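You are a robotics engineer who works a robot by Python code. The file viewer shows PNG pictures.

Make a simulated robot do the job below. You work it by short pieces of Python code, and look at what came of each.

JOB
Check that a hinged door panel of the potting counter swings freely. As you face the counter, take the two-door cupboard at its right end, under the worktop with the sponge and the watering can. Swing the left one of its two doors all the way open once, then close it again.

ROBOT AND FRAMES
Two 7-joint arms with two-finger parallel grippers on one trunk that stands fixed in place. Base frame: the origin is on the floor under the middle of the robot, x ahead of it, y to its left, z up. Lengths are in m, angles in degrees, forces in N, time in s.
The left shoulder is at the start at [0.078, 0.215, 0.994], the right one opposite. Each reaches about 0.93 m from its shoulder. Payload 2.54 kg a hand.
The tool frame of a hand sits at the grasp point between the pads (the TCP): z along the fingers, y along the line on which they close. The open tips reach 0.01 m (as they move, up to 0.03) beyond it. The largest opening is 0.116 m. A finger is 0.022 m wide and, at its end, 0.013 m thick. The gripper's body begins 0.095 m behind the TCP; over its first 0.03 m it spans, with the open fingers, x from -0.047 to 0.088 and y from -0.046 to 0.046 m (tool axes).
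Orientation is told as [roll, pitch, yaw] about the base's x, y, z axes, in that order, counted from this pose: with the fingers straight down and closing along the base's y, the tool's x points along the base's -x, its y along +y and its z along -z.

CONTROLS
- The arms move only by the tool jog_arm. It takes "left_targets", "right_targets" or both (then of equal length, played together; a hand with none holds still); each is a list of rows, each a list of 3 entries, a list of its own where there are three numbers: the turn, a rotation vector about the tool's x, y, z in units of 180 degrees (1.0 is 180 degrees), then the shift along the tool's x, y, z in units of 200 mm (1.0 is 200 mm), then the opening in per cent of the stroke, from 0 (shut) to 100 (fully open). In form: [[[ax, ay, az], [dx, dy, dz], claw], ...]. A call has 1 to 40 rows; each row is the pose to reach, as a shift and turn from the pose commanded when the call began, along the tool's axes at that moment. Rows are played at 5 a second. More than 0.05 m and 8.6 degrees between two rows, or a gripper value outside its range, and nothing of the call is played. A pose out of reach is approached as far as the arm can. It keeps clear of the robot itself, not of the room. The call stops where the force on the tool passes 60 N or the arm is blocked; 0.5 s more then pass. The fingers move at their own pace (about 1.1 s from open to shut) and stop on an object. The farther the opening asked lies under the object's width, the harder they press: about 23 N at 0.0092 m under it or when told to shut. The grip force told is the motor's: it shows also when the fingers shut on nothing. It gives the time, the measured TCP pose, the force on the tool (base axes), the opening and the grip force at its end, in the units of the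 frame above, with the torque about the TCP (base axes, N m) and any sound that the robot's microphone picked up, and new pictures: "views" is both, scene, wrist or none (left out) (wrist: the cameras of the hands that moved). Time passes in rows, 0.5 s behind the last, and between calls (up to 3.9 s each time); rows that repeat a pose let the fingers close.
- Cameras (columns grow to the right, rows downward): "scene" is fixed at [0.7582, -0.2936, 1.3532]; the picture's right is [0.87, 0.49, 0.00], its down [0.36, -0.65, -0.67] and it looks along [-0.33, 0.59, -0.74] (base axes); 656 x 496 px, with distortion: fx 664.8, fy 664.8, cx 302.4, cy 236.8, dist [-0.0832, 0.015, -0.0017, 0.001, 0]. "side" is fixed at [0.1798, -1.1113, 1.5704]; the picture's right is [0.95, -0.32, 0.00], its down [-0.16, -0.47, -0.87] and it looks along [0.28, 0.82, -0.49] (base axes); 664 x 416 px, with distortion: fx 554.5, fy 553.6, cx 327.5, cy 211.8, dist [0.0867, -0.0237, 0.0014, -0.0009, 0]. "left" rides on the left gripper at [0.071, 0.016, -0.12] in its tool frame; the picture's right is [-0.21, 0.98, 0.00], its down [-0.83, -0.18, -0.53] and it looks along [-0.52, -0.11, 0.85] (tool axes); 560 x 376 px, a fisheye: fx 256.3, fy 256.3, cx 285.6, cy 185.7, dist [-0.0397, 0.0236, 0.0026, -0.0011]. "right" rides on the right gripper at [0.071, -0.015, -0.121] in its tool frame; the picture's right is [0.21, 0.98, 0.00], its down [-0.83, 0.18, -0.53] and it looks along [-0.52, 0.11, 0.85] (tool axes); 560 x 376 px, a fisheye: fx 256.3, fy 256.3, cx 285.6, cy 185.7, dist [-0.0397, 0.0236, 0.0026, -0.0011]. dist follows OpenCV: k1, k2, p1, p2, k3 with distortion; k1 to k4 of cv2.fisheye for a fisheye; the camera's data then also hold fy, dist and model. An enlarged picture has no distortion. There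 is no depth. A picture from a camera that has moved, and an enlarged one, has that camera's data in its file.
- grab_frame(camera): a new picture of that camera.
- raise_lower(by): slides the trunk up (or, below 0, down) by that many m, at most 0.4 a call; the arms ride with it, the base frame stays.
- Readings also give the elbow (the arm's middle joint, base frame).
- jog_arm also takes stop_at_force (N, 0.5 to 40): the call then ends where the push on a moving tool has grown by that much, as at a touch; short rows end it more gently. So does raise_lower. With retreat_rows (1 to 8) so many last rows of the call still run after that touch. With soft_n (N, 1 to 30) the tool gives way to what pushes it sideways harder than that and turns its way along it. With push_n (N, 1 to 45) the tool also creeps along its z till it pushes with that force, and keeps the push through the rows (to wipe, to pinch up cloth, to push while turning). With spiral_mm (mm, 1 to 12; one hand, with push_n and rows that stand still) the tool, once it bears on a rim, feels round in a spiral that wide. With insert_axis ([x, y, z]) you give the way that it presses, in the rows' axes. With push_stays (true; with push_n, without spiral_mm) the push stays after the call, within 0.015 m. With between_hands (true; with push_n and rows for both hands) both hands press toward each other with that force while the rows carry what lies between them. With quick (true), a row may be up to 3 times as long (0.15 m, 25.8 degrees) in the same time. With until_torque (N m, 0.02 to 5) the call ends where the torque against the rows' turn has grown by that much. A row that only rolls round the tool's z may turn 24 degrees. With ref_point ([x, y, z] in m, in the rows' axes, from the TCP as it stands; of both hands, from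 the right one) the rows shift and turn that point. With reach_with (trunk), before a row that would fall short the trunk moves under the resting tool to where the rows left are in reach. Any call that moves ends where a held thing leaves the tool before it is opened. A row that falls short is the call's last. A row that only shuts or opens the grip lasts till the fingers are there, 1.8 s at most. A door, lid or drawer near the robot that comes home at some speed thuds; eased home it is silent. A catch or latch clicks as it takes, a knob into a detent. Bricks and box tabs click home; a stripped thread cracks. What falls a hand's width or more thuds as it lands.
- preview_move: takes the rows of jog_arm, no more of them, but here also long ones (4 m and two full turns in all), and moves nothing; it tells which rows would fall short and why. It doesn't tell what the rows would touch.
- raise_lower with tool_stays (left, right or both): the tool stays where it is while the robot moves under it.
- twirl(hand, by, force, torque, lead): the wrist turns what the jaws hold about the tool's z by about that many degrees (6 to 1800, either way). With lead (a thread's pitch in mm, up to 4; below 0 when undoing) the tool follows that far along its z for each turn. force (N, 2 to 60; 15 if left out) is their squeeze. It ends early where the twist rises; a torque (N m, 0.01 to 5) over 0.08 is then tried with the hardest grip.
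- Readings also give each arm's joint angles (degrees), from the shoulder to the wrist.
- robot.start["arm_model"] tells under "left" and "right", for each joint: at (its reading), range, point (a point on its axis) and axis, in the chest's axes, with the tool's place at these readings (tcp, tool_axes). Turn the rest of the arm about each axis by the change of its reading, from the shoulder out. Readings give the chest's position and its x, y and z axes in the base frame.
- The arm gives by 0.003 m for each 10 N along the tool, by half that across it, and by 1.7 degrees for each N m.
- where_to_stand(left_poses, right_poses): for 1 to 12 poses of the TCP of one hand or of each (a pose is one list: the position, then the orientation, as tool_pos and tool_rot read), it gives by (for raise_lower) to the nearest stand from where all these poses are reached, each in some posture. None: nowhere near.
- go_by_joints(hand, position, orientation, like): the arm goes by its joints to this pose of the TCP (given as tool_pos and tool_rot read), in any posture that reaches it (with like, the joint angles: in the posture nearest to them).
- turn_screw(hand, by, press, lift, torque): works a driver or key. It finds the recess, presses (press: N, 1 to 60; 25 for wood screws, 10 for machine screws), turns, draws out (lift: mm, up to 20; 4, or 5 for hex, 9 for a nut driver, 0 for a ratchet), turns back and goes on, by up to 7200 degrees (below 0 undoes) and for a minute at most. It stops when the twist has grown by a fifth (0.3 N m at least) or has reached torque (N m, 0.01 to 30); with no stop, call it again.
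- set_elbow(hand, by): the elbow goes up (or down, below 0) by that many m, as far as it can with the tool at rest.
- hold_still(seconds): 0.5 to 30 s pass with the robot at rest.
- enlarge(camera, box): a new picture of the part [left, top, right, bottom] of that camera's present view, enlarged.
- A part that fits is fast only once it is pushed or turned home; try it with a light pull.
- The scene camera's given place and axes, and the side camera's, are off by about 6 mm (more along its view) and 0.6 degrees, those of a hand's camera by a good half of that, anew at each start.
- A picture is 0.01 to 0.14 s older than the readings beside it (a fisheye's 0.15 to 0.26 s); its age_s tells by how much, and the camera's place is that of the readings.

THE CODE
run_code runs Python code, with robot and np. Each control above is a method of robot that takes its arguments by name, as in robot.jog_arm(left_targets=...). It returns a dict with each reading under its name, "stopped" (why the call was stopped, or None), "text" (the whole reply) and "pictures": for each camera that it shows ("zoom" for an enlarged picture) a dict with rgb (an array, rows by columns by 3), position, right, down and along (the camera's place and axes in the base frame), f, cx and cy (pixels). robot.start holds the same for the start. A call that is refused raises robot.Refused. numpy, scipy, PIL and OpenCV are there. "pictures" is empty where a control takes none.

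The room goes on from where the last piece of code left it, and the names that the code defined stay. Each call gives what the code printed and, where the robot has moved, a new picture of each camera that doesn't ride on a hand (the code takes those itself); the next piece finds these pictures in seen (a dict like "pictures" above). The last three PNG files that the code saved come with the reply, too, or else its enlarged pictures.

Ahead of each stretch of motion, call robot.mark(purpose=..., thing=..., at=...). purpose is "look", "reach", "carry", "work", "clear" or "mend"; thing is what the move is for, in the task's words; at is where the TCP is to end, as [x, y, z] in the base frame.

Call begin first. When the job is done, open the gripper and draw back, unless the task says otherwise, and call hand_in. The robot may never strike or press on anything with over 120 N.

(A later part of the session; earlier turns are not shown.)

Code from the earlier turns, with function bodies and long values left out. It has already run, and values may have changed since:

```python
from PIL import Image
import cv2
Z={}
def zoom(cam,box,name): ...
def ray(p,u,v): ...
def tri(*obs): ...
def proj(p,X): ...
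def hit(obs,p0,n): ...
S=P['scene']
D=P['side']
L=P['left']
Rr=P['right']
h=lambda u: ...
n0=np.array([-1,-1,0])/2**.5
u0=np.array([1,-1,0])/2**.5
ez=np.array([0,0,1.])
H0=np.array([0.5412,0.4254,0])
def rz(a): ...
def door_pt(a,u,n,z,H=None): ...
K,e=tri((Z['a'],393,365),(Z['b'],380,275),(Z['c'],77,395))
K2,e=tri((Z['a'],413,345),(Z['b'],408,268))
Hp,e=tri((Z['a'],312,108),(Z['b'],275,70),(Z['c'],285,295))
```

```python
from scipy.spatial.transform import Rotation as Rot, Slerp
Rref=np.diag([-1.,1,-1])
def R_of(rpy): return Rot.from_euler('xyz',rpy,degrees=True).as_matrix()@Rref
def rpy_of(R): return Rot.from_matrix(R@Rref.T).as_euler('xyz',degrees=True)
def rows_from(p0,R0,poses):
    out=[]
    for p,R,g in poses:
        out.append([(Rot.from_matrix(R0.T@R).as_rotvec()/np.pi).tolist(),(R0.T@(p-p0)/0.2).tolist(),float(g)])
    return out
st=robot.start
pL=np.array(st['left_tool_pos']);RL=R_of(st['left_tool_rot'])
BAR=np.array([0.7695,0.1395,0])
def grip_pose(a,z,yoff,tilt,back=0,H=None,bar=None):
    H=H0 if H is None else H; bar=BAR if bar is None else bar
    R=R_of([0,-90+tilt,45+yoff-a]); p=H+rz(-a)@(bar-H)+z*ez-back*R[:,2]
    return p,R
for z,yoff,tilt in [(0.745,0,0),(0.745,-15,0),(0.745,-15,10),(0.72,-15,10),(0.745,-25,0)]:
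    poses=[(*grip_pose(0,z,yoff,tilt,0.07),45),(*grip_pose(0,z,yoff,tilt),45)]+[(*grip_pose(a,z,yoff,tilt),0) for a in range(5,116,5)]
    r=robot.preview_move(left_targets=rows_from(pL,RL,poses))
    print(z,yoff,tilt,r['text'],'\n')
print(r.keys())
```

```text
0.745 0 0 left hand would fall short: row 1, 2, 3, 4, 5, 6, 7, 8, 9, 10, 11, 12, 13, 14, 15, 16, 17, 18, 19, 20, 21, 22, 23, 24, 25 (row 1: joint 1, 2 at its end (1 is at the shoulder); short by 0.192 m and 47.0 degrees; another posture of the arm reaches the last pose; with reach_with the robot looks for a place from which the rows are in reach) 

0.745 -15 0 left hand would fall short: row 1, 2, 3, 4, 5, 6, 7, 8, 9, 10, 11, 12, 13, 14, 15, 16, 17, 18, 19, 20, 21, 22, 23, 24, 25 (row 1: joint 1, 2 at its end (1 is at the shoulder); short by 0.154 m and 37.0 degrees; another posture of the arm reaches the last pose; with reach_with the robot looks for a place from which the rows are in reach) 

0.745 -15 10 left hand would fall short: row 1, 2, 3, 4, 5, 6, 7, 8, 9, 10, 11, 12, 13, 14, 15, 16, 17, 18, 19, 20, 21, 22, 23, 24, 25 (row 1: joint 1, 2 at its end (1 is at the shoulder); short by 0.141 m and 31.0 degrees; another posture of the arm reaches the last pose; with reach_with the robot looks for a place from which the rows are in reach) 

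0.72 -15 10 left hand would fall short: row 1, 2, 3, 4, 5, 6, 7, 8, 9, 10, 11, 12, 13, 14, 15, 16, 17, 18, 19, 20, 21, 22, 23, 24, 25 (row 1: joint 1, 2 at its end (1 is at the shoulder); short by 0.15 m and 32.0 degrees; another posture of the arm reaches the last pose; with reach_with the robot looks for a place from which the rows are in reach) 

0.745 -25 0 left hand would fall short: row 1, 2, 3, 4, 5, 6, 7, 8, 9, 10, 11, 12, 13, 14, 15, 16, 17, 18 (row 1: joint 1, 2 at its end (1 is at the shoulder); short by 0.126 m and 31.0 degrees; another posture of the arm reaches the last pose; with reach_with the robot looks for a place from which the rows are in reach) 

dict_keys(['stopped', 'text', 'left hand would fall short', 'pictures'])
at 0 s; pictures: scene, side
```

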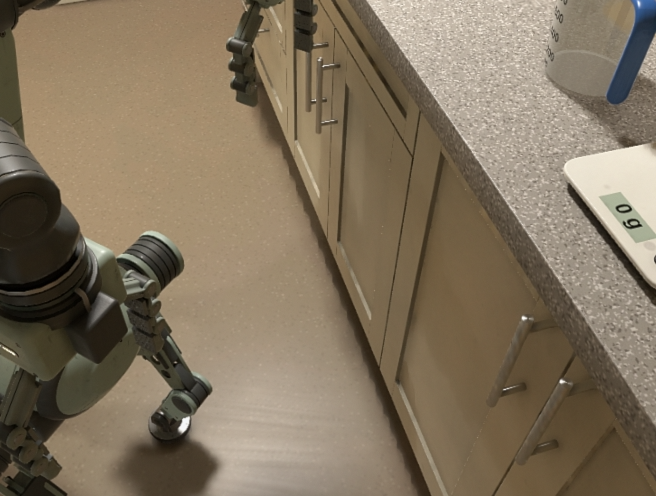

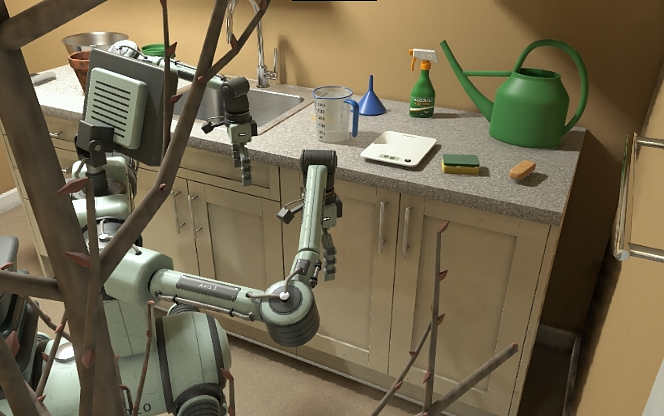

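```python
from scipy.optimize import least_squares
AM=st['arm_model']; chest0=np.array(st['chest position'])
def fk(q,hand='left',chest=None):
    m=AM[hand]; chest=chest0 if chest is None else chest
    R=np.eye(3);t=np.zeros(3);pts=[]
    for i in range(7):
        p=np.array(m['point'][i]);a=np.array(m['axis'][i]);a=a/np.linalg.norm(a)
        pts.append(R@p+t+chest)
        Ri=cv2.Rodrigues(a*np.radians(q[i]-m['at'][i]))[0]
        t=t+R@(p-Ri@p);R=R@Ri
    return R@np.array(m['tcp'])+t+chest,R@np.array(m['tool_axes']).T,np.array(pts)
rng=np.array(AM['left']['range'])
def ik(p,R,q0,hand='left',chest=None,w=1e-4,qref=None):
    qref=q0 if qref is None else qref
    def f(q):
        pp,RR,_=fk(q,hand,chest)
        return np.r_[pp-p,0.3*Rot.from_matrix(RR@R.T).as_rotvec(),w*np.radians(q-qref)]
    s=least_squares(f,np.clip(q0,rng[:,0]+1.1,rng[:,1]-1.1),bounds=(rng[:,0]+1,rng[:,1]-1),x_scale=50)
    return s.x,np.linalg.norm(s.fun[:6])
q0=np.array(st['left_joint angles'])
print(fk(q0))
rs=np.random.RandomState(0)
np.set_printoptions(precision=3,suppress=True,linewidth=170)
for flip in [0,1]:
    p,R=grip_pose(0,0.745,-15,0,0.08)
    if flip:R=R@np.diag([-1,-1,1])
    sol=[]
    for i in range(30):
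        q,e=ik(p,R,rs.uniform(rng[:,0],rng[:,1]))
        if e<1e-3: sol.append(q)
    print('flip',flip)
    for q in sorted(sol,key=lambda q:q[1]): print(q.round(0),fk(q)[2][3])
```

```text
(array([0.4002, 0.2661, 0.9114]), array([[-1.    , -0.0019, -0.0004],
       [-0.0019,  1.    ,  0.001 ],
       [ 0.0004,  0.001 , -1.    ]]), array([[0.0774, 0.1497, 0.9936],
       [0.0774, 0.2141, 0.9936],
       [0.0961, 0.303 , 1.0463],
       [0.1582, 0.504 , 1.1734],
       [0.2447, 0.435 , 1.172 ],
       [0.4003, 0.2659, 1.1464],
       [0.4002, 0.2659, 1.0914]]))
flip 0
[  14.  -22.  -14.   84.   85.   47. -108.] [0.175 0.079 0.686]
[  14.  -22.  -14.   84.   86.   48. -108.] [0.176 0.081 0.685]
[ 15. -19. -17.  84. -91. -50.  72.] [0.181 0.094 0.681]
[  16.  -17.  -20.   84.   92.   53. -108.] [0.187 0.108 0.678]
[  17.  -15.  -21.   84.   93.   54. -108.] [0.191 0.115 0.677]
[ 19. -10. -27.  84. -81. -60.  72.] [0.206 0.144 0.675]
[  97.   -5. -146.   84. -148.   99.  -35.] [0.425 0.174 1.017]
[ 24.  -3. -37.  84. -72. -69.  75.] [0.232 0.187 0.68 ]
[ 30.   4. -47.  84. -63. -77.  78.] [0.262 0.224 0.696]
[  89.    4. -133.   84. -163.  104.  -46.] [0.427 0.224 0.975]
[  32.    6.  -51.   84.  120.   81. -100.] [0.274 0.237 0.704]
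[ 33.   7. -52.  84. -59. -81.  81.] [0.277 0.24  0.707]
[ 33.   7. -53.  84. -58. -82.  81.] [0.279 0.242 0.708]
[ 43.  13. -68.  84. -46. -91.  88.] [0.32  0.273 0.747]
[ 44.  13. -69.  84. -45. -92.  89.] [0.324 0.275 0.752]
[  67.   15. -101.   84.  -17. -104.  109.] [0.392 0.286 0.857]
[ 55.  16. -84.  84. 148.  99. -83.] [0.359 0.289 0.798]
flip 1
[ 14. -22. -14.  84.  85.  47.  72.] [0.176 0.079 0.686]
[  14.  -22.  -14.   84.  -95.  -47. -108.] [0.176 0.079 0.685]
[  14.  -22.  -14.   84.  -95.  -47. -108.] [0.176 0.079 0.685]
[ 14. -22. -14.  84.  85.  47.  72.] [0.176 0.079 0.685]
[ 14. -22. -14.  84.  85.  47.  72.] [0.176 0.08  0.685]
[ 16. -17. -19.  84.  91.  52.  72.] [0.185 0.103 0.679]
[  22.   -5.  -34.   84.  -75.  -67. -106.] [0.224 0.175 0.678]
[  96.   -4. -145.   84.   31.  -99.  -36.] [0.426 0.18  1.013]
[  25.   -1.  -39.   84.  -70.  -71. -105.] [0.239 0.195 0.683]
[  27.    2.  -44.   84.  -66.  -75. -103.] [0.252 0.212 0.689]
[  89.    4. -133.   84. -163.  104.  134.] [0.427 0.225 0.974]
[  31.    5.  -50.   84.  -61.  -79. -101.] [0.27  0.232 0.701]
[ 34.   7. -53.  84. -58. -82. -99.] [0.28  0.243 0.709]
[  77.   12. -114.   84.   -3. -105.  -61.] [0.413 0.27  0.907]
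[ 42.  12. -66.  84. -47. -90. -93.] [0.316 0.271 0.743]
[ 45.  13. -70.  84. 136.  92.  89.] [0.326 0.276 0.754]
[  67.   15. -100.   84.  163.  104.  108.] [0.392 0.286 0.856]
[ 52.  15. -80.  84. -35. -97. -85.] [0.351 0.287 0.786]
[  65.   15.  -97.   84.  -20. -103.  -74.] [0.386 0.288 0.844]
at 0 s; pictures: none, as the robot has not moved
```

```python
def spheres(q,hand='left',chest=None,op=0.116):
    p,R,J=fk(q,hand,chest);out=[]
    for t in np.linspace(.3,1,6): out.append((J[1]+(J[3]-J[1])*t,0.045,'upper'))
    out.append((J[3],0.07,'elbow'))
    for t in np.linspace(0,1,6): out.append((J[4]+(J[5]-J[4])*t,0.035,'fore'))
    out.append((J[5],0.05,'wrist'))
    out.append((p+R@[0,0,-.17],0.05,'body'));out.append((p+R@[0,0,-.12],0.062,'body'));out.append((p+R@[.08,.016,-.125],0.03,'cam'))
    for s in(-1,1):
        for zz in(-.07,-.035,0): out.append((p+R@[0,s*(op/2+.008),zz],0.016,'finger'))
    return out
def d_counter(c):
    dn=(c-H0)@n0
    d1=np.hypot(max(dn-0.03,0),max(c[2]-0.91,0.86-c[2],0))
    d2=np.hypot(max(dn,0),max(c[2]-0.9,0))
    return min(d1,d2)
qR=np.array(st['right_joint angles'])
def clear(q,chest=None,op=0.116):
    sp=spheres(q,'left',chest,op); sr=spheres(qR,'right',chest)
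    a=min((d_counter(c)-r,n) for c,r,n in sp)
    b=min((np.linalg.norm(c-c2)-r-r2,n) for c,r,n in sp for c2,r2,_ in sr)
    return (round(a[0],3),a[1]),(round(b[0],3),b[1])
FL=np.diag([-1.,-1,1])
print('worktop edge',tri((D,h(1120),h(425)),(D,h(1120),h(425))) if 0 else '', [ (hit((S,h(u),h(v)),[0,0,.90],ez)-H0)@n0 for u,v in [(735,0),(1312,880)]], (hit((D,h(1120),h(425)),[0,0,.90],ez)-H0)@n0)
for nm,flip,seed in [('A',1,[36,8,-56,84,125,84,83]),('B',0,[36,8,-56,84,-55,-84,83]),('C',1,[36,8,-56,84,-55,-84,-97])]:
    p,R=grip_pose(0,0.745,-15,0,0.10)
    if flip:R=R@FL
    q1,e=ik(p,R,np.array(seed,float));print(nm,q1.round(0),e)
    for t in np.linspace(0,1,11):
        q=q0+(q1-q0)*t;pp,RR,J=fk(q);print('  ',pp,J[3],clear(q))
```

```text
worktop edge  [np.float64(0.03589092477222404), np.float64(0.04696002021747245)] 0.04005774148046244
A [ 34.   8. -57.  86. 124.  86.  81.] 5.083081412204018e-09
   [0.4   0.266 0.911] [0.158 0.504 1.173] ((np.float64(0.12), 'finger'), (np.float64(0.269), 'finger'))
   [0.461 0.264 0.91 ] [0.127 0.538 1.118] ((np.float64(0.091), 'finger'), (np.float64(0.262), 'finger'))
   [0.525 0.28  0.92 ] [0.106 0.558 1.053] ((np.float64(0.052), 'finger'), (np.float64(0.303), 'finger'))
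   [0.583 0.313 0.925] [0.097 0.564 0.983] ((np.float64(0.005), 'body'), (np.float64(0.375), 'cam'))
   [0.631 0.349 0.913] [0.1   0.555 0.913] ((np.float64(-0.046), 'body'), (np.float64(0.383), 'cam'))
   [0.669 0.374 0.882] [0.116 0.53  0.847] ((np.float64(-0.062), 'body'), (np.float64(0.383), 'cam'))
   [0.698 0.373 0.836] [0.142 0.493 0.791] ((np.float64(-0.057), 'body'), (np.float64(0.366), 'cam'))
   [0.716 0.338 0.788] [0.176 0.443 0.747] ((np.float64(-0.029), 'body'), (np.float64(0.329), 'cam'))
   [0.723 0.272 0.751] [0.214 0.384 0.719] ((np.float64(-0.016), 'finger'), (np.float64(0.261), 'wrist'))
   [0.713 0.185 0.736] [0.251 0.318 0.707] ((np.float64(0.01), 'finger'), (np.float64(0.166), 'wrist'))
   [0.683 0.09  0.745] [0.282 0.248 0.711] ((np.float64(0.104), 'finger'), (np.float64(0.08), 'wrist'))
B [ 34.   8. -57.  86. -56. -86.  81.] 3.6088408669303527e-09
   [0.4   0.266 0.911] [0.158 0.504 1.173] ((np.float64(0.12), 'finger'), (np.float64(0.269), 'finger'))
   [0.449 0.361 0.893] [0.127 0.538 1.118] ((np.float64(0.03), 'finger'), (np.float64(0.351), 'finger'))
   [0.476 0.45  0.855] [0.106 0.558 1.053] ((np.float64(-0.016), 'finger'), (np.float64(0.436), 'finger'))
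   [0.489 0.517 0.799] [0.097 0.564 0.983] ((np.float64(-0.062), 'body'), (np.float64(0.485), 'wrist'))
   [0.499 0.553 0.732] [0.1   0.555 0.913] ((np.float64(-0.062), 'body'), (np.float64(0.483), 'upper'))
   [0.516 0.552 0.668] [0.116 0.53  0.847] ((np.float64(-0.062), 'body'), (np.float64(0.467), 'wrist'))
   [0.546 0.517 0.618] [0.142 0.493 0.791] ((np.float64(-0.054), 'body'), (np.float64(0.417), 'wrist'))
   [0.588 0.449 0.595] [0.176 0.443 0.747] ((np.float64(-0.023), 'body'), (np.float64(0.347), 'wrist'))
   [0.636 0.351 0.607] [0.214 0.384 0.719] ((np.float64(-0.016), 'finger'), (np.float64(0.261), 'wrist'))
   [0.674 0.229 0.657] [0.251 0.318 0.707] ((np.float64(0.021), 'finger'), (np.float64(0.166), 'wrist'))
   [0.683 0.09  0.745] [0.282 0.248 0.711] ((np.float64(0.104), 'finger'), (np.float64(0.08), 'wrist'))
C [ 34.   8. -57.  86. -56. -86. -99.] 3.5569171544668283e-09
   [0.4   0.266 0.911] [0.158 0.504 1.173] ((np.float64(0.12), 'finger'), (np.float64(0.269), 'finger'))
   [0.449 0.361 0.893] [0.127 0.538 1.118] ((np.float64(0.014), 'finger'), (np.float64(0.352), 'finger'))
   [0.476 0.45  0.855] [0.106 0.558 1.053] ((np.float64(-0.016), 'finger'), (np.float64(0.433), 'finger'))
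   [0.489 0.517 0.799] [0.097 0.564 0.983] ((np.float64(-0.062), 'body'), (np.float64(0.485), 'wrist'))
   [0.499 0.553 0.732] [0.1   0.555 0.913] ((np.float64(-0.062), 'body'), (np.float64(0.483), 'upper'))
   [0.516 0.552 0.668] [0.116 0.53  0.847] ((np.float64(-0.062), 'body'), (np.float64(0.467), 'wrist'))
   [0.546 0.517 0.618] [0.142 0.493 0.791] ((np.float64(-0.054), 'body'), (np.float64(0.417), 'wrist'))
   [0.588 0.449 0.595] [0.176 0.443 0.747] ((np.float64(-0.025), 'cam'), (np.float64(0.347), 'wrist'))
   [0.636 0.351 0.607] [0.214 0.384 0.719] ((np.float64(-0.016), 'finger'), (np.float64(0.261), 'wrist'))
   [0.674 0.229 0.657] [0.251 0.318 0.707] ((np.float64(0.027), 'finger'), (np.float64(0.166), 'wrist'))
   [0.683 0.089 0.745] [0.282 0.248 0.711] ((np.float64(0.104), 'finger'), (np.float64(0.08), 'wrist'))
at 0 s; pictures: none, as the robot has not moved
```

```python
for dz in [0,0.055]:
  ch=chest0+dz*ez
  for nm,flip,seed,yoff,tilt in [('A',1,[36,8,-56,84,125,84,83],-15,0),('B',0,[36,8,-56,84,-55,-84,83],-15,10)]:
    q=np.array(seed,float);print(nm,dz)
    for a in range(0,116,5):
        p,R=grip_pose(a,0.75,yoff,tilt)
        if flip:R=R@FL
        q,e=ik(p,R,q,chest=ch,w=1e-3)
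        if a%15==0 or a==115:
            J=fk(q,chest=ch)[2];print('  ',a,q.round(0),round(e,4),J[3],J[5],[(float(x),y) for x,y in clear(q,ch,0.012)])
```

```text
A 0
   0 [ 42.   9. -53.  73. 128.  75.  86.] 0.0 [0.318 0.255 0.742] [0.566 0.022 0.75 ] [(0.021, 'finger'), (0.121, 'wrist')]
   15 [ 33.  18. -58.  96. 130.  73.  81.] 0.0 [0.269 0.309 0.716] [0.461 0.029 0.75 ] [(0.11, 'finger'), (0.11, 'wrist')]
   30 [ 26.  30. -63. 115. 130.  68.  81.] 0.0 [0.22  0.372 0.715] [0.361 0.064 0.75 ] [(0.191, 'finger'), (0.099, 'cam')]
   45 [ 19.  45. -68. 130. 125.  59.  86.] 0.0 [0.168 0.447 0.747] [0.273 0.123 0.75 ] [(0.176, 'elbow'), (0.156, 'finger')]
   60 [ 11.  64. -73. 140. 107.  47. 104.] 0.0 [0.117 0.522 0.83 ] [0.204 0.202 0.75 ] [(0.134, 'elbow'), (0.191, 'finger')]
   75 [  7.  86. -79. 141.  71.  45. 141.] 0.0 [0.087 0.562 0.952] [0.158 0.297 0.75 ] [(0.129, 'elbow'), (0.268, 'finger')]
   90 [ -3. 102. -75. 133.  39.  58. 171.] 0.0 [0.085 0.561 1.046] [0.138 0.401 0.75 ] [(0.169, 'elbow'), (0.355, 'finger')]
   105 [-43. 116. -49. 119.  32.  84. 171.] 0.0 [0.182 0.535 1.087] [0.145 0.506 0.75 ] [(0.125, 'fore'), (0.442, 'finger')]
   115 [-52. 120. -46. 107.  26.  96. 171.] 0.0 [0.215 0.524 1.083] [0.165 0.573 0.75 ] [(0.088, 'fore'), (0.456, 'upper')]
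B 0
   0 [ 42.   9. -49.  77. -41. -77.  77.] 0.0 [0.321 0.252 0.744] [0.569 0.024 0.791] [(0.021, 'finger'), (0.099, 'wrist')]
   15 [ 33.  17. -53. 100. -38. -75.  71.] 0.0 [0.272 0.301 0.715] [0.464 0.03  0.791] [(0.11, 'finger'), (0.083, 'wrist')]
   30 [ 25.  28. -58. 119. -35. -71.  69.] 0.0 [0.222 0.362 0.711] [0.365 0.064 0.791] [(0.191, 'finger'), (0.108, 'body')]
   45 [ 17.  43. -62. 135. -36. -61.  71.] 0.0 [0.166 0.44  0.741] [0.277 0.122 0.791] [(0.184, 'elbow'), (0.155, 'body')]
   60 [ 14.  65. -71. 143. -54. -45.  92.] 0.0134 [0.124 0.525 0.837] [0.213 0.202 0.776] [(0.126, 'elbow'), (0.194, 'finger')]
   75 [  42.   90. -110.  143. -101.  -37.  139.] 0.0186 [0.086 0.564 0.974] [0.168 0.304 0.77 ] [(0.134, 'elbow'), (0.274, 'finger')]
   90 [  -1.  109.  -76.  139. -138.  -49.  171.] 0.0 [0.084 0.551 1.089] [0.14  0.398 0.791] [(0.195, 'fore'), (0.355, 'finger')]
   105 [ -35.  122.  -57.  124. -146.  -76.  171.] 0.0 [0.184 0.519 1.129] [0.146 0.502 0.791] [(0.138, 'fore'), (0.442, 'finger')]
   115 [ -43.  125.  -54.  112. -153.  -88.  171.] 0.0 [0.215 0.51  1.122] [0.165 0.57  0.791] [(0.095, 'fore'), (0.452, 'upper')]
A 0.055
   0 [ 40.   8. -55.  65. 125.  73.  94.] 0.0 [0.311 0.245 0.789] [0.566 0.022 0.75 ] [(0.021, 'finger'), (0.162, 'wrist')]
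   15 [ 31.  18. -61.  89. 125.  71.  89.] 0.0 [0.26  0.304 0.763] [0.461 0.029 0.75 ] [(0.11, 'finger'), (0.141, 'cam')]
   30 [ 24.  29. -67. 108. 123.  66.  90.] 0.0 [0.211 0.369 0.764] [0.361 0.064 0.75 ] [(0.191, 'elbow'), (0.125, 'cam')]
   45 [ 18.  44. -72. 122. 116.  58.  96.] 0.0 [0.164 0.442 0.797] [0.273 0.123 0.75 ] [(0.164, 'elbow'), (0.179, 'cam')]
   60 [ 13.  61. -79. 131.  98.  49. 113.] 0.0 [0.123 0.511 0.868] [0.204 0.202 0.75 ] [(0.135, 'elbow'), (0.226, 'finger')]
   75 [ 12.  79. -87. 131.  67.  47. 143.] 0.0 [0.096 0.554 0.965] [0.158 0.297 0.75 ] [(0.131, 'elbow'), (0.295, 'finger')]
   90 [ -6.  92. -73. 124.  37.  57. 171.] 0.0001 [0.083 0.565 1.044] [0.138 0.401 0.75 ] [(0.167, 'elbow'), (0.376, 'finger')]
   105 [-60. 109. -32. 111.  32.  82. 171.] 0.0 [0.178 0.548 1.087] [0.145 0.506 0.75 ] [(0.121, 'fore'), (0.46, 'finger')]
   115 [-65. 115. -32. 101.  26.  93. 171.] 0.005 [0.208 0.537 1.091] [0.163 0.573 0.755] [(0.088, 'fore'), (0.46, 'upper')]
B 0.055
   0 [ 40.   8. -51.  70. -44. -73.  84.] 0.0 [0.311 0.246 0.789] [0.569 0.024 0.791] [(0.021, 'finger'), (0.133, 'wrist')]
   15 [ 30.  17. -56.  94. -42. -72.  78.] 0.0 [0.258 0.3   0.761] [0.464 0.03  0.791] [(0.11, 'finger'), (0.12, 'wrist')]
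   30 [ 22.  28. -61. 113. -42. -66.  77.] 0.0 [0.207 0.364 0.76 ] [0.365 0.064 0.791] [(0.191, 'finger'), (0.144, 'body')]
   45 [ 15.  43. -65. 128. -45. -57.  80.] 0.0 [0.155 0.44  0.792] [0.277 0.122 0.791] [(0.172, 'elbow'), (0.185, 'body')]
   60 [  7.  62. -68. 137. -60. -43.  95.] 0.0 [0.105 0.515 0.871] [0.207 0.2   0.791] [(0.145, 'elbow'), (0.226, 'finger')]
   75 [   1.   84.  -73.  138. -100.  -36.  134.] 0.0 [0.085 0.56  0.99 ] [0.16  0.295 0.791] [(0.144, 'elbow'), (0.295, 'finger')]
   90 [  -4.   99.  -74.  131. -139.  -48.  169.] 0.0 [0.086 0.563 1.084] [0.14  0.398 0.791] [(0.188, 'fore'), (0.376, 'finger')]
   105 [ -46.  114.  -46.  117. -147.  -72.  171.] 0.0 [0.178 0.541 1.128] [0.146 0.502 0.791] [(0.134, 'fore'), (0.46, 'finger')]
   115 [ -55.  119.  -42.  106. -153.  -85.  171.] 0.0 [0.214 0.528 1.125] [0.165 0.57  0.791] [(0.09, 'fore'), (0.457, 'upper')]
at 0 s; pictures: none, as the robot has not moved
```

```python
import time
_m=AM['left'];_P=np.array(_m['point']);_A=np.array(_m['axis']);_A/=np.linalg.norm(_A,axis=1)[:,None]
def fkb(Q,chest):
    N=len(Q);R=np.tile(np.eye(3),(N,1,1));t=np.zeros((N,3));pts=[]
    for i in range(7):
        pts.append(R@_P[i]+t+chest)
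        Ri=Rot.from_rotvec(np.radians(Q[:,i]-_m['at'][i])[:,None]*_A[i]).as_matrix()
        t=t+np.einsum('nij,nj->ni',R,_P[i]-Ri@_P[i]);R=R@Ri
    return R@np.array(_m['tcp'])+t+chest,R@np.array(_m['tool_axes']).T,np.stack(pts,1)
HS=np.array([[0,0,-.235],[0,0,-.17],[0,0,-.12],[.08,.016,-.125],[0,.066,0],[0,-.066,0],[0,.066,-.05],[0,-.066,-.05]]);HR=np.array([.05,.05,.062,.03,.016,.016,.016,.016])
def plan(qs,pe,Re,qe,chest,N=20,wp=6,wr=1.0):
    sr=spheres(qR,'right',chest);SC=np.array([s[0] for s in sr]);SR=np.array([s[1] for s in sr])
    def f(x):
        Q=np.vstack([qs,x.reshape(N,7)]);p,R,J=fkb(Q,chest)
        C=p[:,None]+np.einsum('nij,kj->nki',R,HS)
        dc=(C-H0)@n0-0.03-HR
        dr=(np.linalg.norm(C[:,:,None]-SC,axis=3)-SR).min(2)-HR
        db=np.hypot(C[:,:,0]-0.047,C[:,:,1]*0.7)-0.14-HR
        dR=Rot.from_matrix(np.einsum('nji,njk->nik',R[:-1],R[1:])).as_rotvec()
        return np.r_[np.radians(np.diff(Q,axis=0)).ravel(),2*np.radians(np.diff(Q,2,axis=0)).ravel(),wp*np.diff(p,axis=0).ravel(),wr*dR.ravel(),
          30*np.minimum(dc[:-2]-0.04,0).ravel(),30*np.minimum(dr-0.05,0).ravel(),30*np.minimum(db-0.03,0).ravel(),
          300*(p[-1]-pe),60*Rot.from_matrix(R[-1]@Re.T).as_rotvec()]
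    x0=np.linspace(qs,qe,N+1)[1:].ravel()
    s=least_squares(f,x0,bounds=(np.tile(rng[:,0]+8,N),np.tile(rng[:,1]-8,N)),x_scale=30,max_nfev=120)
    return np.vstack([qs,s.x.reshape(N,7)])
ZG=0.74;YO=-15
def gp(a,back=0,H=None,bar=None):
    p,R=grip_pose(a,ZG,YO,0,back,H,bar);return p,R@FL
t0=time.time()
Q=plan(q0,*gp(0,0.09),np.array([34,8,-57,86,-56,-86,-99.]),chest0)
print(time.time()-t0)
p,R,J=fkb(Q,chest0)
for i in range(len(Q)):print(Q[i].round(0),p[i],R[i][:,2],J[i,3])
poses=[(p[i],R[i],50) for i in range(1,len(Q))]+[(*gp(0),50)]+[(*gp(a),0) for a in range(6,109,6)]
print(len(poses))
print(robot.preview_move(left_targets=rows_from(pL,RL,poses))['text'])
```

```text
6.1843249797821045
[-20. 122.  36. 124. 122. -84.  48.] [0.4   0.266 0.911] [-0.     0.001 -1.   ] [0.158 0.504 1.173]
[-13. 115.  30. 127. 116. -82.  40.] [0.401 0.285 0.901] [ 0.101 -0.037 -0.994] [0.13  0.527 1.142]
[ -7. 108.  24. 131. 109. -80.  33.] [0.405 0.297 0.89 ] [ 0.194 -0.074 -0.978] [0.109 0.545 1.104]
[ -0. 100.  18. 133. 103. -80.  26.] [0.411 0.304 0.877] [ 0.276 -0.105 -0.956] [0.097 0.557 1.062]
[  7.  93.  11. 135.  95. -81.  20.] [0.42  0.306 0.864] [ 0.343 -0.127 -0.931] [0.094 0.563 1.02 ]
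[ 13.  87.   4. 136.  88. -82.  13.] [0.432 0.303 0.851] [ 0.396 -0.138 -0.908] [0.101 0.564 0.979]
[ 19.  80.  -4. 136.  81. -84.   7.] [0.447 0.297 0.838] [ 0.437 -0.135 -0.889] [0.116 0.559 0.943]
[ 25.  74. -11. 136.  74. -87.   0.] [0.464 0.287 0.826] [ 0.469 -0.119 -0.875] [0.138 0.55  0.913]
[ 31.  69. -19. 135.  66. -90.  -6.] [0.482 0.276 0.815] [ 0.495 -0.089 -0.864] [0.163 0.538 0.889]
[ 36.  63. -27. 134.  59. -92. -12.] [0.501 0.262 0.804] [ 0.517 -0.048 -0.855] [0.19  0.523 0.872]
[ 41.  58. -34. 132.  51. -95. -17.] [0.521 0.249 0.795] [ 0.538  0.007 -0.843] [0.217 0.506 0.86 ]
[ 46.  54. -42. 129.  44. -98. -23.] [0.541 0.236 0.786] [ 0.56   0.073 -0.825] [0.245 0.488 0.852]
[  50.   49.  -49.  126.   37. -100.  -29.] [0.562 0.222 0.778] [ 0.585  0.148 -0.798] [0.271 0.468 0.849]
[  54.   44.  -56.  122.   30. -102.  -34.] [0.582 0.207 0.771] [ 0.612  0.226 -0.758] [0.296 0.447 0.849]
[  57.   40.  -64.  118.   23. -104.  -39.] [0.601 0.192 0.764] [ 0.644  0.306 -0.701] [0.318 0.425 0.85 ]
[  61.   35.  -71.  114.   16. -105.  -44.] [0.619 0.177 0.758] [ 0.68   0.381 -0.627] [0.338 0.402 0.854]
[  63.   31.  -78.  108.   10. -106.  -49.] [0.636 0.161 0.752] [ 0.719  0.446 -0.533] [0.356 0.378 0.858]
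[  66.   27.  -85.  103.    4. -106.  -54.] [0.652 0.146 0.747] [ 0.76   0.496 -0.42 ] [0.371 0.354 0.862]
[  67.   22.  -92.   97.   -2. -106.  -58.] [0.666 0.129 0.743] [ 0.8    0.524 -0.291] [0.383 0.329 0.866]
[  69.   18.  -99.   91.   -7. -106.  -63.] [0.68  0.112 0.741] [ 0.837  0.526 -0.15 ] [0.393 0.304 0.869]
[  70.   14. -106.   84.  -12. -106.  -68.] [0.692 0.095 0.74 ] [ 0.866  0.5   -0.   ] [0.399 0.279 0.871]
39
left hand would fall short: row 15, 16, 17, 18, 19, 20, 21, 22, 23, 24, 25, 26, 27, 28, 29, 30, 31, 32, 33, 34, 35, 36, 37, 38 (row 15: joint 1, 2 at its end (1 is at the shoulder); short by 0.022 m and 10.0 degrees; another posture of the arm reaches the last pose; with reach_with the robot looks for a place from which the rows are in reach)
at 0 s; pictures: scene, side
```

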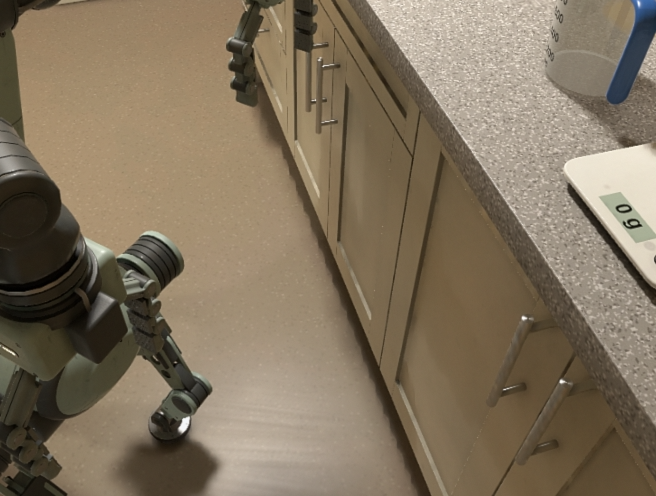

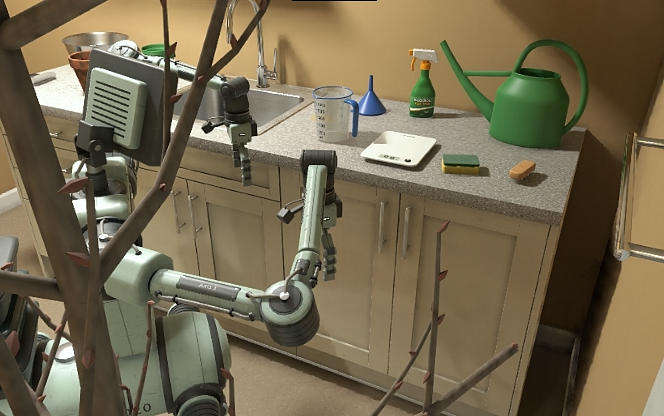

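```python
def fmt(c): return [(float(x),y) for x,y in c]
for k in [9,10,11,12,13,14]:
    cl=[clear(q0+(Q[k]-q0)*t) for t in np.linspace(0,1,21)]
    print(k,min(c[0] for c in cl),min(c[1] for c in cl))
for t in np.linspace(0,1,11):
    q=q0+(Q[11]-q0)*t;pp,RR,J=fk(q);print(pp,J[3],J[5],fmt(clear(q)))
# worktop height and overhang
print('jug/scale corner',tri((S,h(1130),h(335)),(D,h(722),h(308))))
zoom('side',[500,170,600,250],'e1')
zoom('left',[330,150,560,376],'e2')
```

```text
9 (np.float64(0.017), 'finger') (np.float64(0.269), 'finger')
10 (np.float64(0.006), 'finger') (np.float64(0.261), 'body')
11 (np.float64(-0.002), 'finger') (np.float64(0.238), 'body')
12 (np.float64(-0.009), 'finger') (np.float64(0.215), 'body')
13 (np.float64(-0.016), 'finger') (np.float64(0.182), 'wrist')
14 (np.float64(-0.016), 'finger') (np.float64(0.147), 'wrist')
[0.4   0.266 0.911] [0.158 0.504 1.173] [0.4   0.266 1.146] [(0.12, 'finger'), (0.269, 'finger')]
[0.408 0.314 0.902] [0.13  0.526 1.144] [0.392 0.309 1.136] [(0.078, 'finger'), (0.315, 'finger')]
[0.413 0.353 0.886] [0.109 0.544 1.108] [0.384 0.343 1.119] [(0.045, 'finger'), (0.351, 'finger')]
[0.417 0.379 0.864] [0.097 0.556 1.069] [0.378 0.366 1.096] [(0.02, 'finger'), (0.378, 'finger')]
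[0.424 0.393 0.84 ] [0.094 0.563 1.027] [0.377 0.378 1.07 ] [(0.006, 'finger'), (0.393, 'finger')]
[0.436 0.394 0.816] [0.1   0.564 0.985] [0.379 0.378 1.043] [(-0.002, 'finger'), (0.396, 'finger')]
[0.452 0.382 0.794] [0.116 0.559 0.946] [0.385 0.365 1.019] [(0.003, 'finger'), (0.388, 'finger')]
[0.472 0.358 0.779] [0.139 0.549 0.911] [0.394 0.341 1.   ] [(0.007, 'finger'), (0.364, 'body')]
[0.496 0.325 0.772] [0.17  0.534 0.883] [0.403 0.307 0.987] [(0.019, 'finger'), (0.329, 'body')]
[0.52  0.284 0.774] [0.206 0.513 0.863] [0.409 0.266 0.98 ] [(0.034, 'finger'), (0.286, 'body')]
[0.541 0.236 0.786] [0.245 0.488 0.852] [0.41  0.219 0.98 ] [(0.051, 'finger'), (0.238, 'body')]
jug/scale corner (array([0.746, 0.253, 0.924]), [0.0001, 0.0001])
e1 (415, 664, 3) {'position': array([ 0.18 , -1.111,  1.57 ]), 'right': array([ 0.947, -0.323,  0.   ]), 'down': array([-0.16 , -0.468, -0.869]), 'along': array([ 0.28 ,  0.823, -0.495]), 'f': 2893.9, 'cx': -813.4, 'cy': 217.3, 'age_s': 0.099}
e2 (560, 560, 3) {'position': array([0.33 , 0.282, 1.032]), 'right': array([0.213, 0.977, 0.001]), 'down': array([ 0.826, -0.18 ,  0.535]), 'along': array([ 0.522, -0.113, -0.845]), 'f': 234.0, 'cx': 58.0, 'cy': 58.0, 'age_s': 0.193}
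at 0 s; pictures: e1.png, e2.png
```

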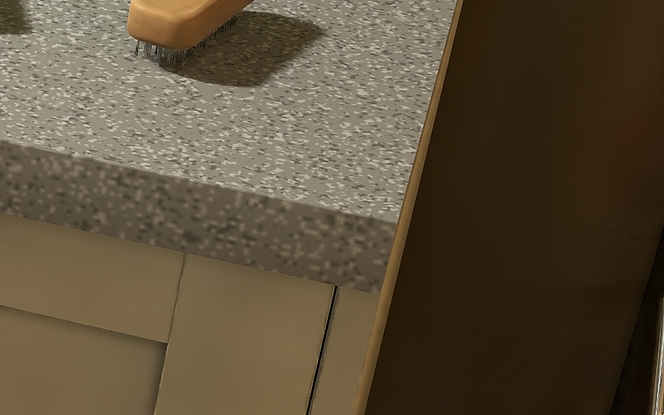

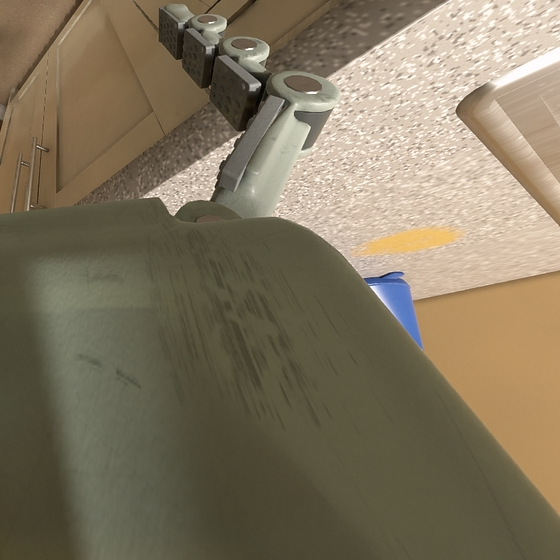

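```python
def d_counter(c):
    dn=(c-H0)@n0
    return min(np.hypot(max(dn-0.045,0),max(c[2]-0.905,0.86-c[2],0)),np.hypot(max(dn,0),max(c[2]-0.9,0)))
for dz in [0,0.03,0.055]:
    ps=[list(gp(a)[0]-dz*ez)+list(rpy_of(gp(a)[1])) for a in [0,20,40,50,60,65,70,75,80,90,100,110]]
    print(dz,robot.where_to_stand(left_poses=[[float(x) for x in p] for p in ps])['text'])
    poses=[(gp(a)[0]-dz*ez,gp(a)[1],0) for a in list(range(100,-1,-5))]
    print(robot.preview_move(left_targets=rows_from(pL,RL,poses))['text'])
def plan2(qs,pe,Re,Qinit,chest,N=14,M=10,wp=6,wr=1.0,cl=0.055):
    sr=spheres(qR,'right',chest);SC=np.array([s[0] for s in sr]);SR=np.array([s[1] for s in sr])
    def build(x):
        X=x.reshape(N,7);return np.vstack([np.linspace(qs,X[0],M+1),X[1:]])
    def f(x):
        Q=build(x);p,R,J=fkb(Q,chest)
        C=p[:,None]+np.einsum('nij,kj->nki',R,HS)
        dc=(C-H0)@n0-0.045-HR
        dr=(np.linalg.norm(C[:,:,None]-SC,axis=3)-SR).min(2)-HR
        db=np.hypot(C[:,:,0]-0.047,C[:,:,1]*0.7)-0.14-HR
        dR=Rot.from_matrix(np.einsum('nji,njk->nik',R[:-1],R[1:])).as_rotvec()
        return np.r_[np.radians(np.diff(Q,axis=0)).ravel(),2*np.radians(np.diff(Q[M:],2,axis=0)).ravel(),wp*np.diff(p,axis=0).ravel(),wr*dR.ravel(),
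          60*np.minimum(dc[:M+1]-cl,0).ravel(),30*np.minimum(dc[M:-2]-0.03,0).ravel(),30*np.minimum(dr-0.05,0).ravel(),30*np.minimum(db-0.03,0).ravel(),
          30*max(J[M,3,2]-(chest[2]-0.13),0),0.1*np.maximum(np.abs(Q[:,5])-100,0),
          300*(p[-1]-pe),60*Rot.from_matrix(R[-1]@Re.T).as_rotvec()]
    s=least_squares(f,Qinit[-N:].ravel(),bounds=(np.tile(rng[:,0]+7.9,N),np.tile(rng[:,1]-7.9,N)),x_scale=30,max_nfev=300)
    return build(s.x)
Q2=plan2(q0,*gp(0,0.09),Q,chest0+0.05*ez)
p,R,J=fkb(Q2,chest0+0.05*ez)
for i in range(len(Q2)):print(i,Q2[i].round(0),p[i],R[i][:,2],J[i,3],fmt(clear(Q2[i],chest0+.05*ez)))
```

```text
solution.py:74: UserWarning: Gimbal lock detected. Setting third angle to zero since it is not possible to uniquely determine all angles.
0 by: 0.0
left hand would fall short: row 16, 17, 18, 19 (row 16: the arm would meet the other arm; short by 0.009 m and 97.0 degrees; another posture of the arm reaches the last pose; with reach_with the robot looks for a place from which the rows are in reach)
0.03 by: 0.0
every row is in reach
0.055 by: 0.0
left hand would fall short: row 10, 15 (row 10: the arm would meet the robot's body; short by 0.027 m and 4.0 degrees; another posture of the arm reaches the last pose; with reach_with the robot looks for a place from which the rows are in reach)
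0 [-20. 122.  36. 124. 122. -84.  48.] [0.4   0.266 0.961] [-0.     0.001 -1.   ] [0.158 0.504 1.223] [(0.117, 'finger'), (0.269, 'finger')]
1 [-16. 117.  32. 125. 118. -84.  42.] [0.399 0.288 0.954] [ 0.035 -0.022 -0.999] [0.139 0.522 1.199] [(0.098, 'finger'), (0.292, 'finger')]
2 [-12. 111.  28. 126. 115. -85.  37.] [0.398 0.305 0.944] [ 0.068 -0.048 -0.997] [0.123 0.538 1.171] [(0.08, 'finger'), (0.311, 'finger')]
3 [ -8. 105.  24. 127. 111. -86.  31.] [0.396 0.316 0.932] [ 0.099 -0.077 -0.992] [0.11  0.549 1.141] [(0.067, 'finger'), (0.324, 'finger')]
4 [ -5. 100.  20. 129. 107. -86.  26.] [0.396 0.322 0.918] [ 0.128 -0.11  -0.986] [0.101 0.558 1.108] [(0.058, 'finger'), (0.332, 'finger')]
5 [ -1.  94.  16. 130. 104. -87.  20.] [0.397 0.321 0.904] [ 0.156 -0.145 -0.977] [0.097 0.563 1.074] [(0.054, 'finger'), (0.335, 'finger')]
6 [  3.  89.  12. 131. 100. -88.  15.] [0.4   0.314 0.89 ] [ 0.184 -0.183 -0.966] [0.097 0.564 1.04 ] [(0.055, 'finger'), (0.333, 'finger')]
7 [  7.  83.   9. 132.  96. -88.   9.] [0.404 0.302 0.878] [ 0.211 -0.222 -0.952] [0.102 0.562 1.006] [(0.059, 'finger'), (0.327, 'finger')]
8 [ 10.  77.   5. 134.  93. -89.   4.] [0.409 0.284 0.868] [ 0.238 -0.264 -0.935] [0.111 0.556 0.973] [(0.066, 'finger'), (0.317, 'finger')]
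9 [ 14.  72.   1. 135.  89. -89.  -2.] [0.415 0.261 0.861] [ 0.265 -0.306 -0.915] [0.124 0.547 0.942] [(0.077, 'finger'), (0.304, 'finger')]
10 [ 18.  66.  -3. 136.  85. -90.  -7.] [0.422 0.234 0.858] [ 0.291 -0.349 -0.891] [0.14  0.534 0.914] [(0.092, 'elbow'), (0.286, 'finger')]
11 [ 23.  62. -11. 135.  76. -92. -13.] [0.446 0.229 0.842] [ 0.335 -0.296 -0.894] [0.162 0.52  0.894] [(0.082, 'finger'), (0.285, 'body')]
12 [ 28.  57. -18. 133.  67. -94. -19.] [0.472 0.222 0.828] [ 0.378 -0.233 -0.896] [0.185 0.504 0.879] [(0.074, 'finger'), (0.266, 'body')]
13 [ 32.  53. -26. 131.  58. -95. -24.] [0.497 0.213 0.815] [ 0.421 -0.161 -0.893] [0.209 0.488 0.868] [(0.069, 'finger'), (0.245, 'body')]
14 [ 36.  49. -33. 128.  49. -97. -30.] [0.522 0.203 0.802] [ 0.464 -0.079 -0.882] [0.233 0.47  0.861] [(0.066, 'finger'), (0.225, 'body')]
15 [ 40.  45. -41. 125.  39. -98. -35.] [0.546 0.193 0.791] [ 0.509  0.009 -0.861] [0.255 0.451 0.856] [(0.066, 'finger'), (0.204, 'body')]
16 [ 43.  41. -48. 121.  30. -99. -41.] [0.57  0.181 0.78 ] [ 0.556  0.102 -0.825] [0.277 0.431 0.853] [(0.069, 'elbow'), (0.185, 'wrist')]
17 [  46.   37.  -55.  117.   21. -100.  -46.] [0.593 0.17  0.771] [ 0.607  0.196 -0.77 ] [0.296 0.41  0.852] [(0.07, 'elbow'), (0.149, 'wrist')]
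18 [  49.   33.  -62.  112.   12. -100.  -51.] [0.615 0.157 0.762] [ 0.659  0.286 -0.696] [0.313 0.388 0.852] [(0.072, 'elbow'), (0.115, 'wrist')]
19 [  51.   29.  -69.  106.    4. -100.  -55.] [0.636 0.145 0.754] [ 0.711  0.369 -0.598] [0.329 0.366 0.852] [(0.077, 'elbow'), (0.086, 'wrist')]
20 [  53.   25.  -75.  100.   -4. -100.  -60.] [0.654 0.132 0.748] [ 0.761  0.438 -0.478] [0.342 0.343 0.853] [(0.084, 'elbow'), (0.07, 'wrist')]
21 [  55.   21.  -82.   93.  -12. -100.  -64.] [0.669 0.12  0.744] [ 0.806  0.487 -0.336] [0.352 0.32  0.854] [(0.093, 'elbow'), (0.075, 'wrist')]
22 [  56.   17.  -88.   85.  -20. -100.  -68.] [0.682 0.107 0.74 ] [ 0.842  0.51  -0.176] [0.36  0.297 0.854] [(0.096, 'finger'), (0.099, 'wrist')]
23 [  57.   13.  -95.   78.  -27. -100.  -72.] [0.692 0.095 0.74 ] [ 0.866  0.5   -0.   ] [0.366 0.274 0.853] [(0.095, 'finger'), (0.133, 'wrist')]
at 0 s; pictures: scene, side
```

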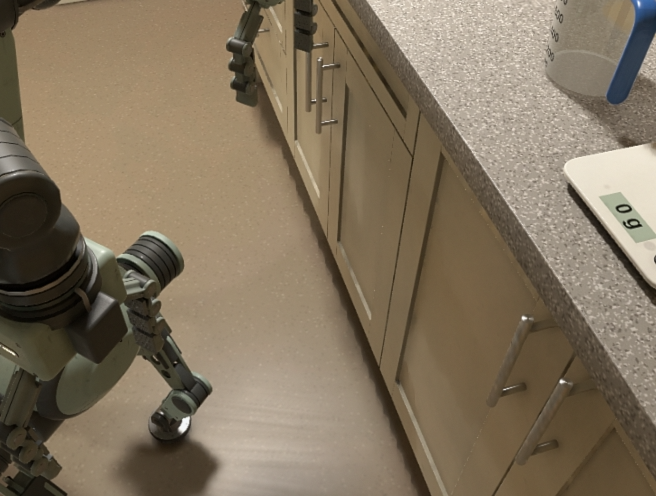

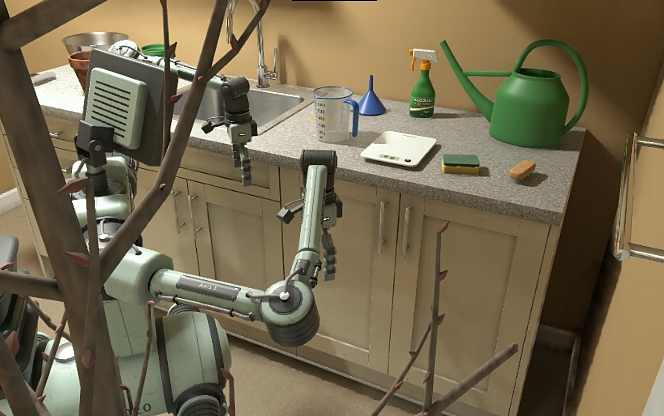

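```python
import warnings; warnings.filterwarnings('ignore')
ZG=0.765
robot.mark(purpose='reach',thing='handle of the left door of the right-end cupboard',at=[0.400,0.267,0.967])
r=robot.raise_lower(by=0.055);print(r['text'])
ch=np.array(r['chest position'])
zoom('scene',[60,210,260,460],'a')
zoom('left',[160,0,290,80],'b')
zoom('right',[240,0,480,80],'c2')
```

```text
time: 1.3
left_tool_pos: [0.4013, 0.2664, 0.9663]
left_tool_rot: [0.0, 0.0, 0.1]
left_force: [0.4, 0.0, 0.6]
left_ft_torque: [-0.02, -0.03, 0.01]
left_opening: 0.116
left_grip_force: 0.1
left_joint angles: [-19.6, 122.2, 36.2, 123.7, 122.1, -83.6, 47.5]
left_elbow: [0.16, 0.5062, 1.2298]
right_tool_pos: [0.4869, -0.1545, 0.9329]
right_tool_rot: [-0.1, 0.0, 0.0]
right_force: [0.7, 0.7, -0.1]
right_ft_torque: [-0.01, 0.0, -0.03]
right_opening: 0.116
right_grip_force: 0.0
right_joint angles: [87.7, 42.9, -67.1, 109.7, -84.2, 110.7, -112.5]
right_elbow: [0.3467, -0.4421, 1.0441]
trunk travel left (down, up): [-0.286, 0.003]
chest position: [0.0481, 0.0005, 1.0497]
chest axes: [[1.0, 0.0, -0.0002], [0.0, 1.0, 0.0], [0.0002, 0.0, 1.0]]
a (502, 656, 3) {'position': array([ 0.758, -0.294,  1.353]), 'right': array([0.873, 0.488, 0.   ]), 'down': array([ 0.361, -0.645, -0.673]), 'along': array([-0.329,  0.588, -0.739]), 'f': 1305.2, 'cx': 613.2, 'cy': 52.8, 'age_s': 0.106}
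b (560, 560, 3) {'position': array([0.33 , 0.282, 1.086]), 'right': array([0.213, 0.977, 0.   ]), 'down': array([ 0.826, -0.181,  0.534]), 'along': array([ 0.521, -0.114, -0.846]), 'f': 787.3, 'cx': 543.0, 'cy': 854.7, 'age_s': 0.221}
c2 (560, 560, 3) {'position': array([ 0.417, -0.17 ,  1.053]), 'right': array([-0.216,  0.976, -0.002]), 'down': array([0.825, 0.183, 0.534]), 'along': array([ 0.522,  0.114, -0.846]), 'f': 367.8, 'cx': 82.6, 'cy': 589.9, 'age_s': 0.229}
at 1 s; pictures: scene, side, a.png, b.png, c2.png
```

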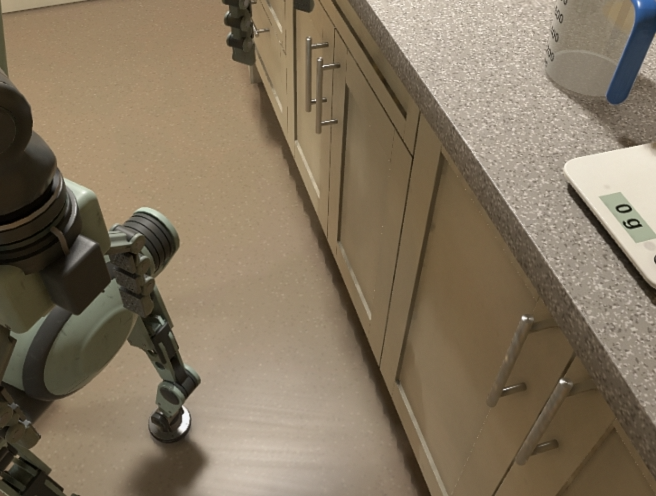

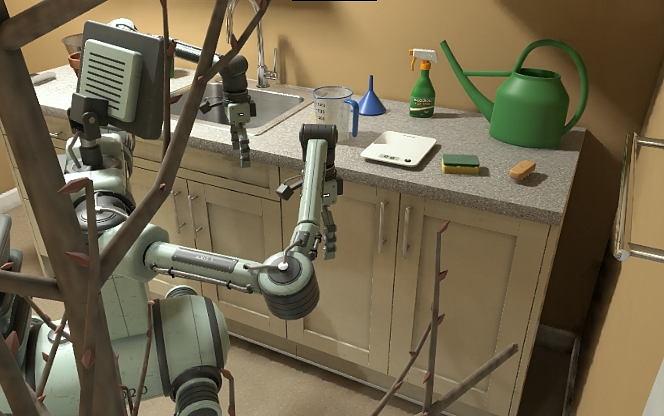

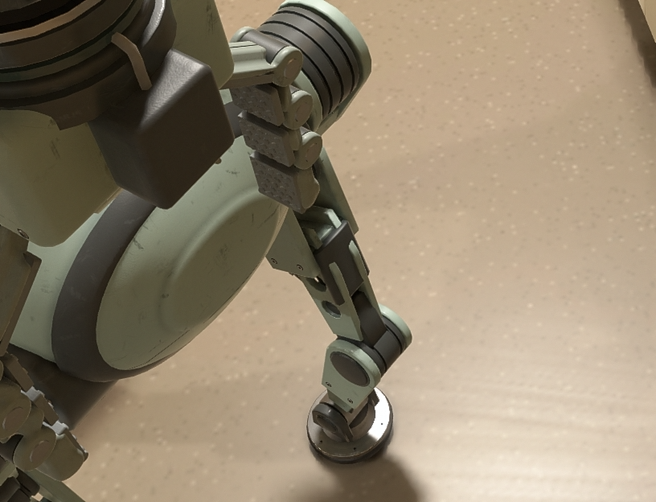

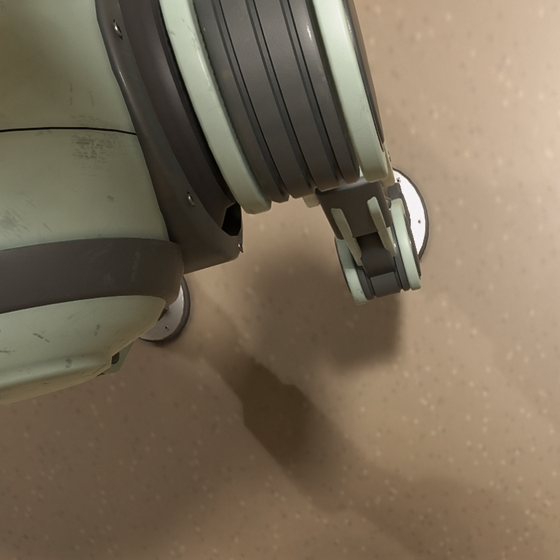

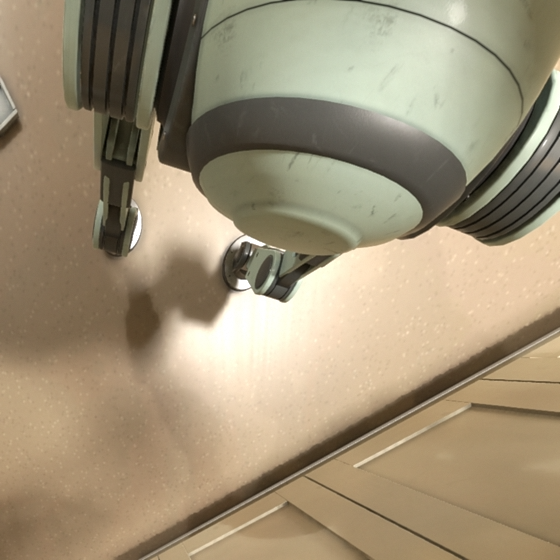

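```python
print('knee',tri((Z['a'],371,346),(Z['b'],376,246),(Z['c2'],275,273)))
Q2=plan2(q0,*gp(0,0.09),Q2,ch)
p1,R1,J1=fk(Q2[10],chest=ch);print(Q2[10].round(0),p1,rpy_of(R1),min(clear(q,ch)[0] for q in Q2[:11]))
assert min(clear(q,ch)[0][0] for q in Q2[:11])>0.045
robot.mark(purpose='reach',thing='handle of the left door of the right-end cupboard',at=[float(x) for x in gp(0)[0]])
r=robot.go_by_joints(hand='left',position=p1.tolist(),orientation=rpy_of(R1).tolist(),like=Q2[10].tolist());print(r['text'])
pL=np.array(r['left_tool_pos']);RL=R_of(r['left_tool_rot'])
p,R,J=fkb(Q2,ch)
poses=[(p[i],R[i],50) for i in range(11,len(Q2))]+[(*gp(0),50)]+[(*gp(a),0) for a in range(5,111,5)]
print(robot.preview_move(left_targets=rows_from(pL,RL,poses))['text'])
```

```text
knee (array([0.216, 0.154, 0.183]), [0.0149, 0.0038, 0.0124])
[ 17.  66.  -1. 136.  87. -90.  -8.] [0.422 0.235 0.872] [  3.495 -27.953 -58.458] (np.float64(0.055), 'finger')
time: 3.8
left_tool_pos: [0.4225, 0.2347, 0.8726]
left_tool_rot: [3.5, -27.8, -58.7]
left_force: [0.0, -0.6, -0.4]
left_ft_torque: [-0.01, 0.02, 0.03]
left_opening: 0.116
left_grip_force: 0.1
left_joint angles: [18.0, 67.2, -2.4, 136.0, 87.0, -89.1, -8.3]
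left_elbow: [0.1384, 0.538, 0.926]
right_tool_pos: [0.4875, -0.1534, 0.9331]
right_tool_rot: [0.0, 0.0, 0.0]
right_force: [-0.1, 0.1, 0.6]
right_ft_torque: [0.03, -0.01, -0.03]
right_opening: 0.116
right_grip_force: 0.0
right_joint angles: [87.7, 42.8, -67.1, 109.6, -84.2, 110.7, -112.5]
right_elbow: [0.3436, -0.4391, 1.0482]
trunk travel left (down, up): [-0.286, 0.003]
chest position: [0.048, 0.0005, 1.05]
chest axes: [[1.0, 0.0, 0.0], [0.0, 1.0, 0.0], [0.0, 0.0, 1.0]]
left hand would fall short: row 33 (row 33: joint 4 at its end (1 is at the shoulder); short by 0.025 m and 291.0 degrees; another posture of the arm reaches the last pose; with reach_with the robot looks for a place from which the rows are in reach)
at 4 s; pictures: scene, side
```

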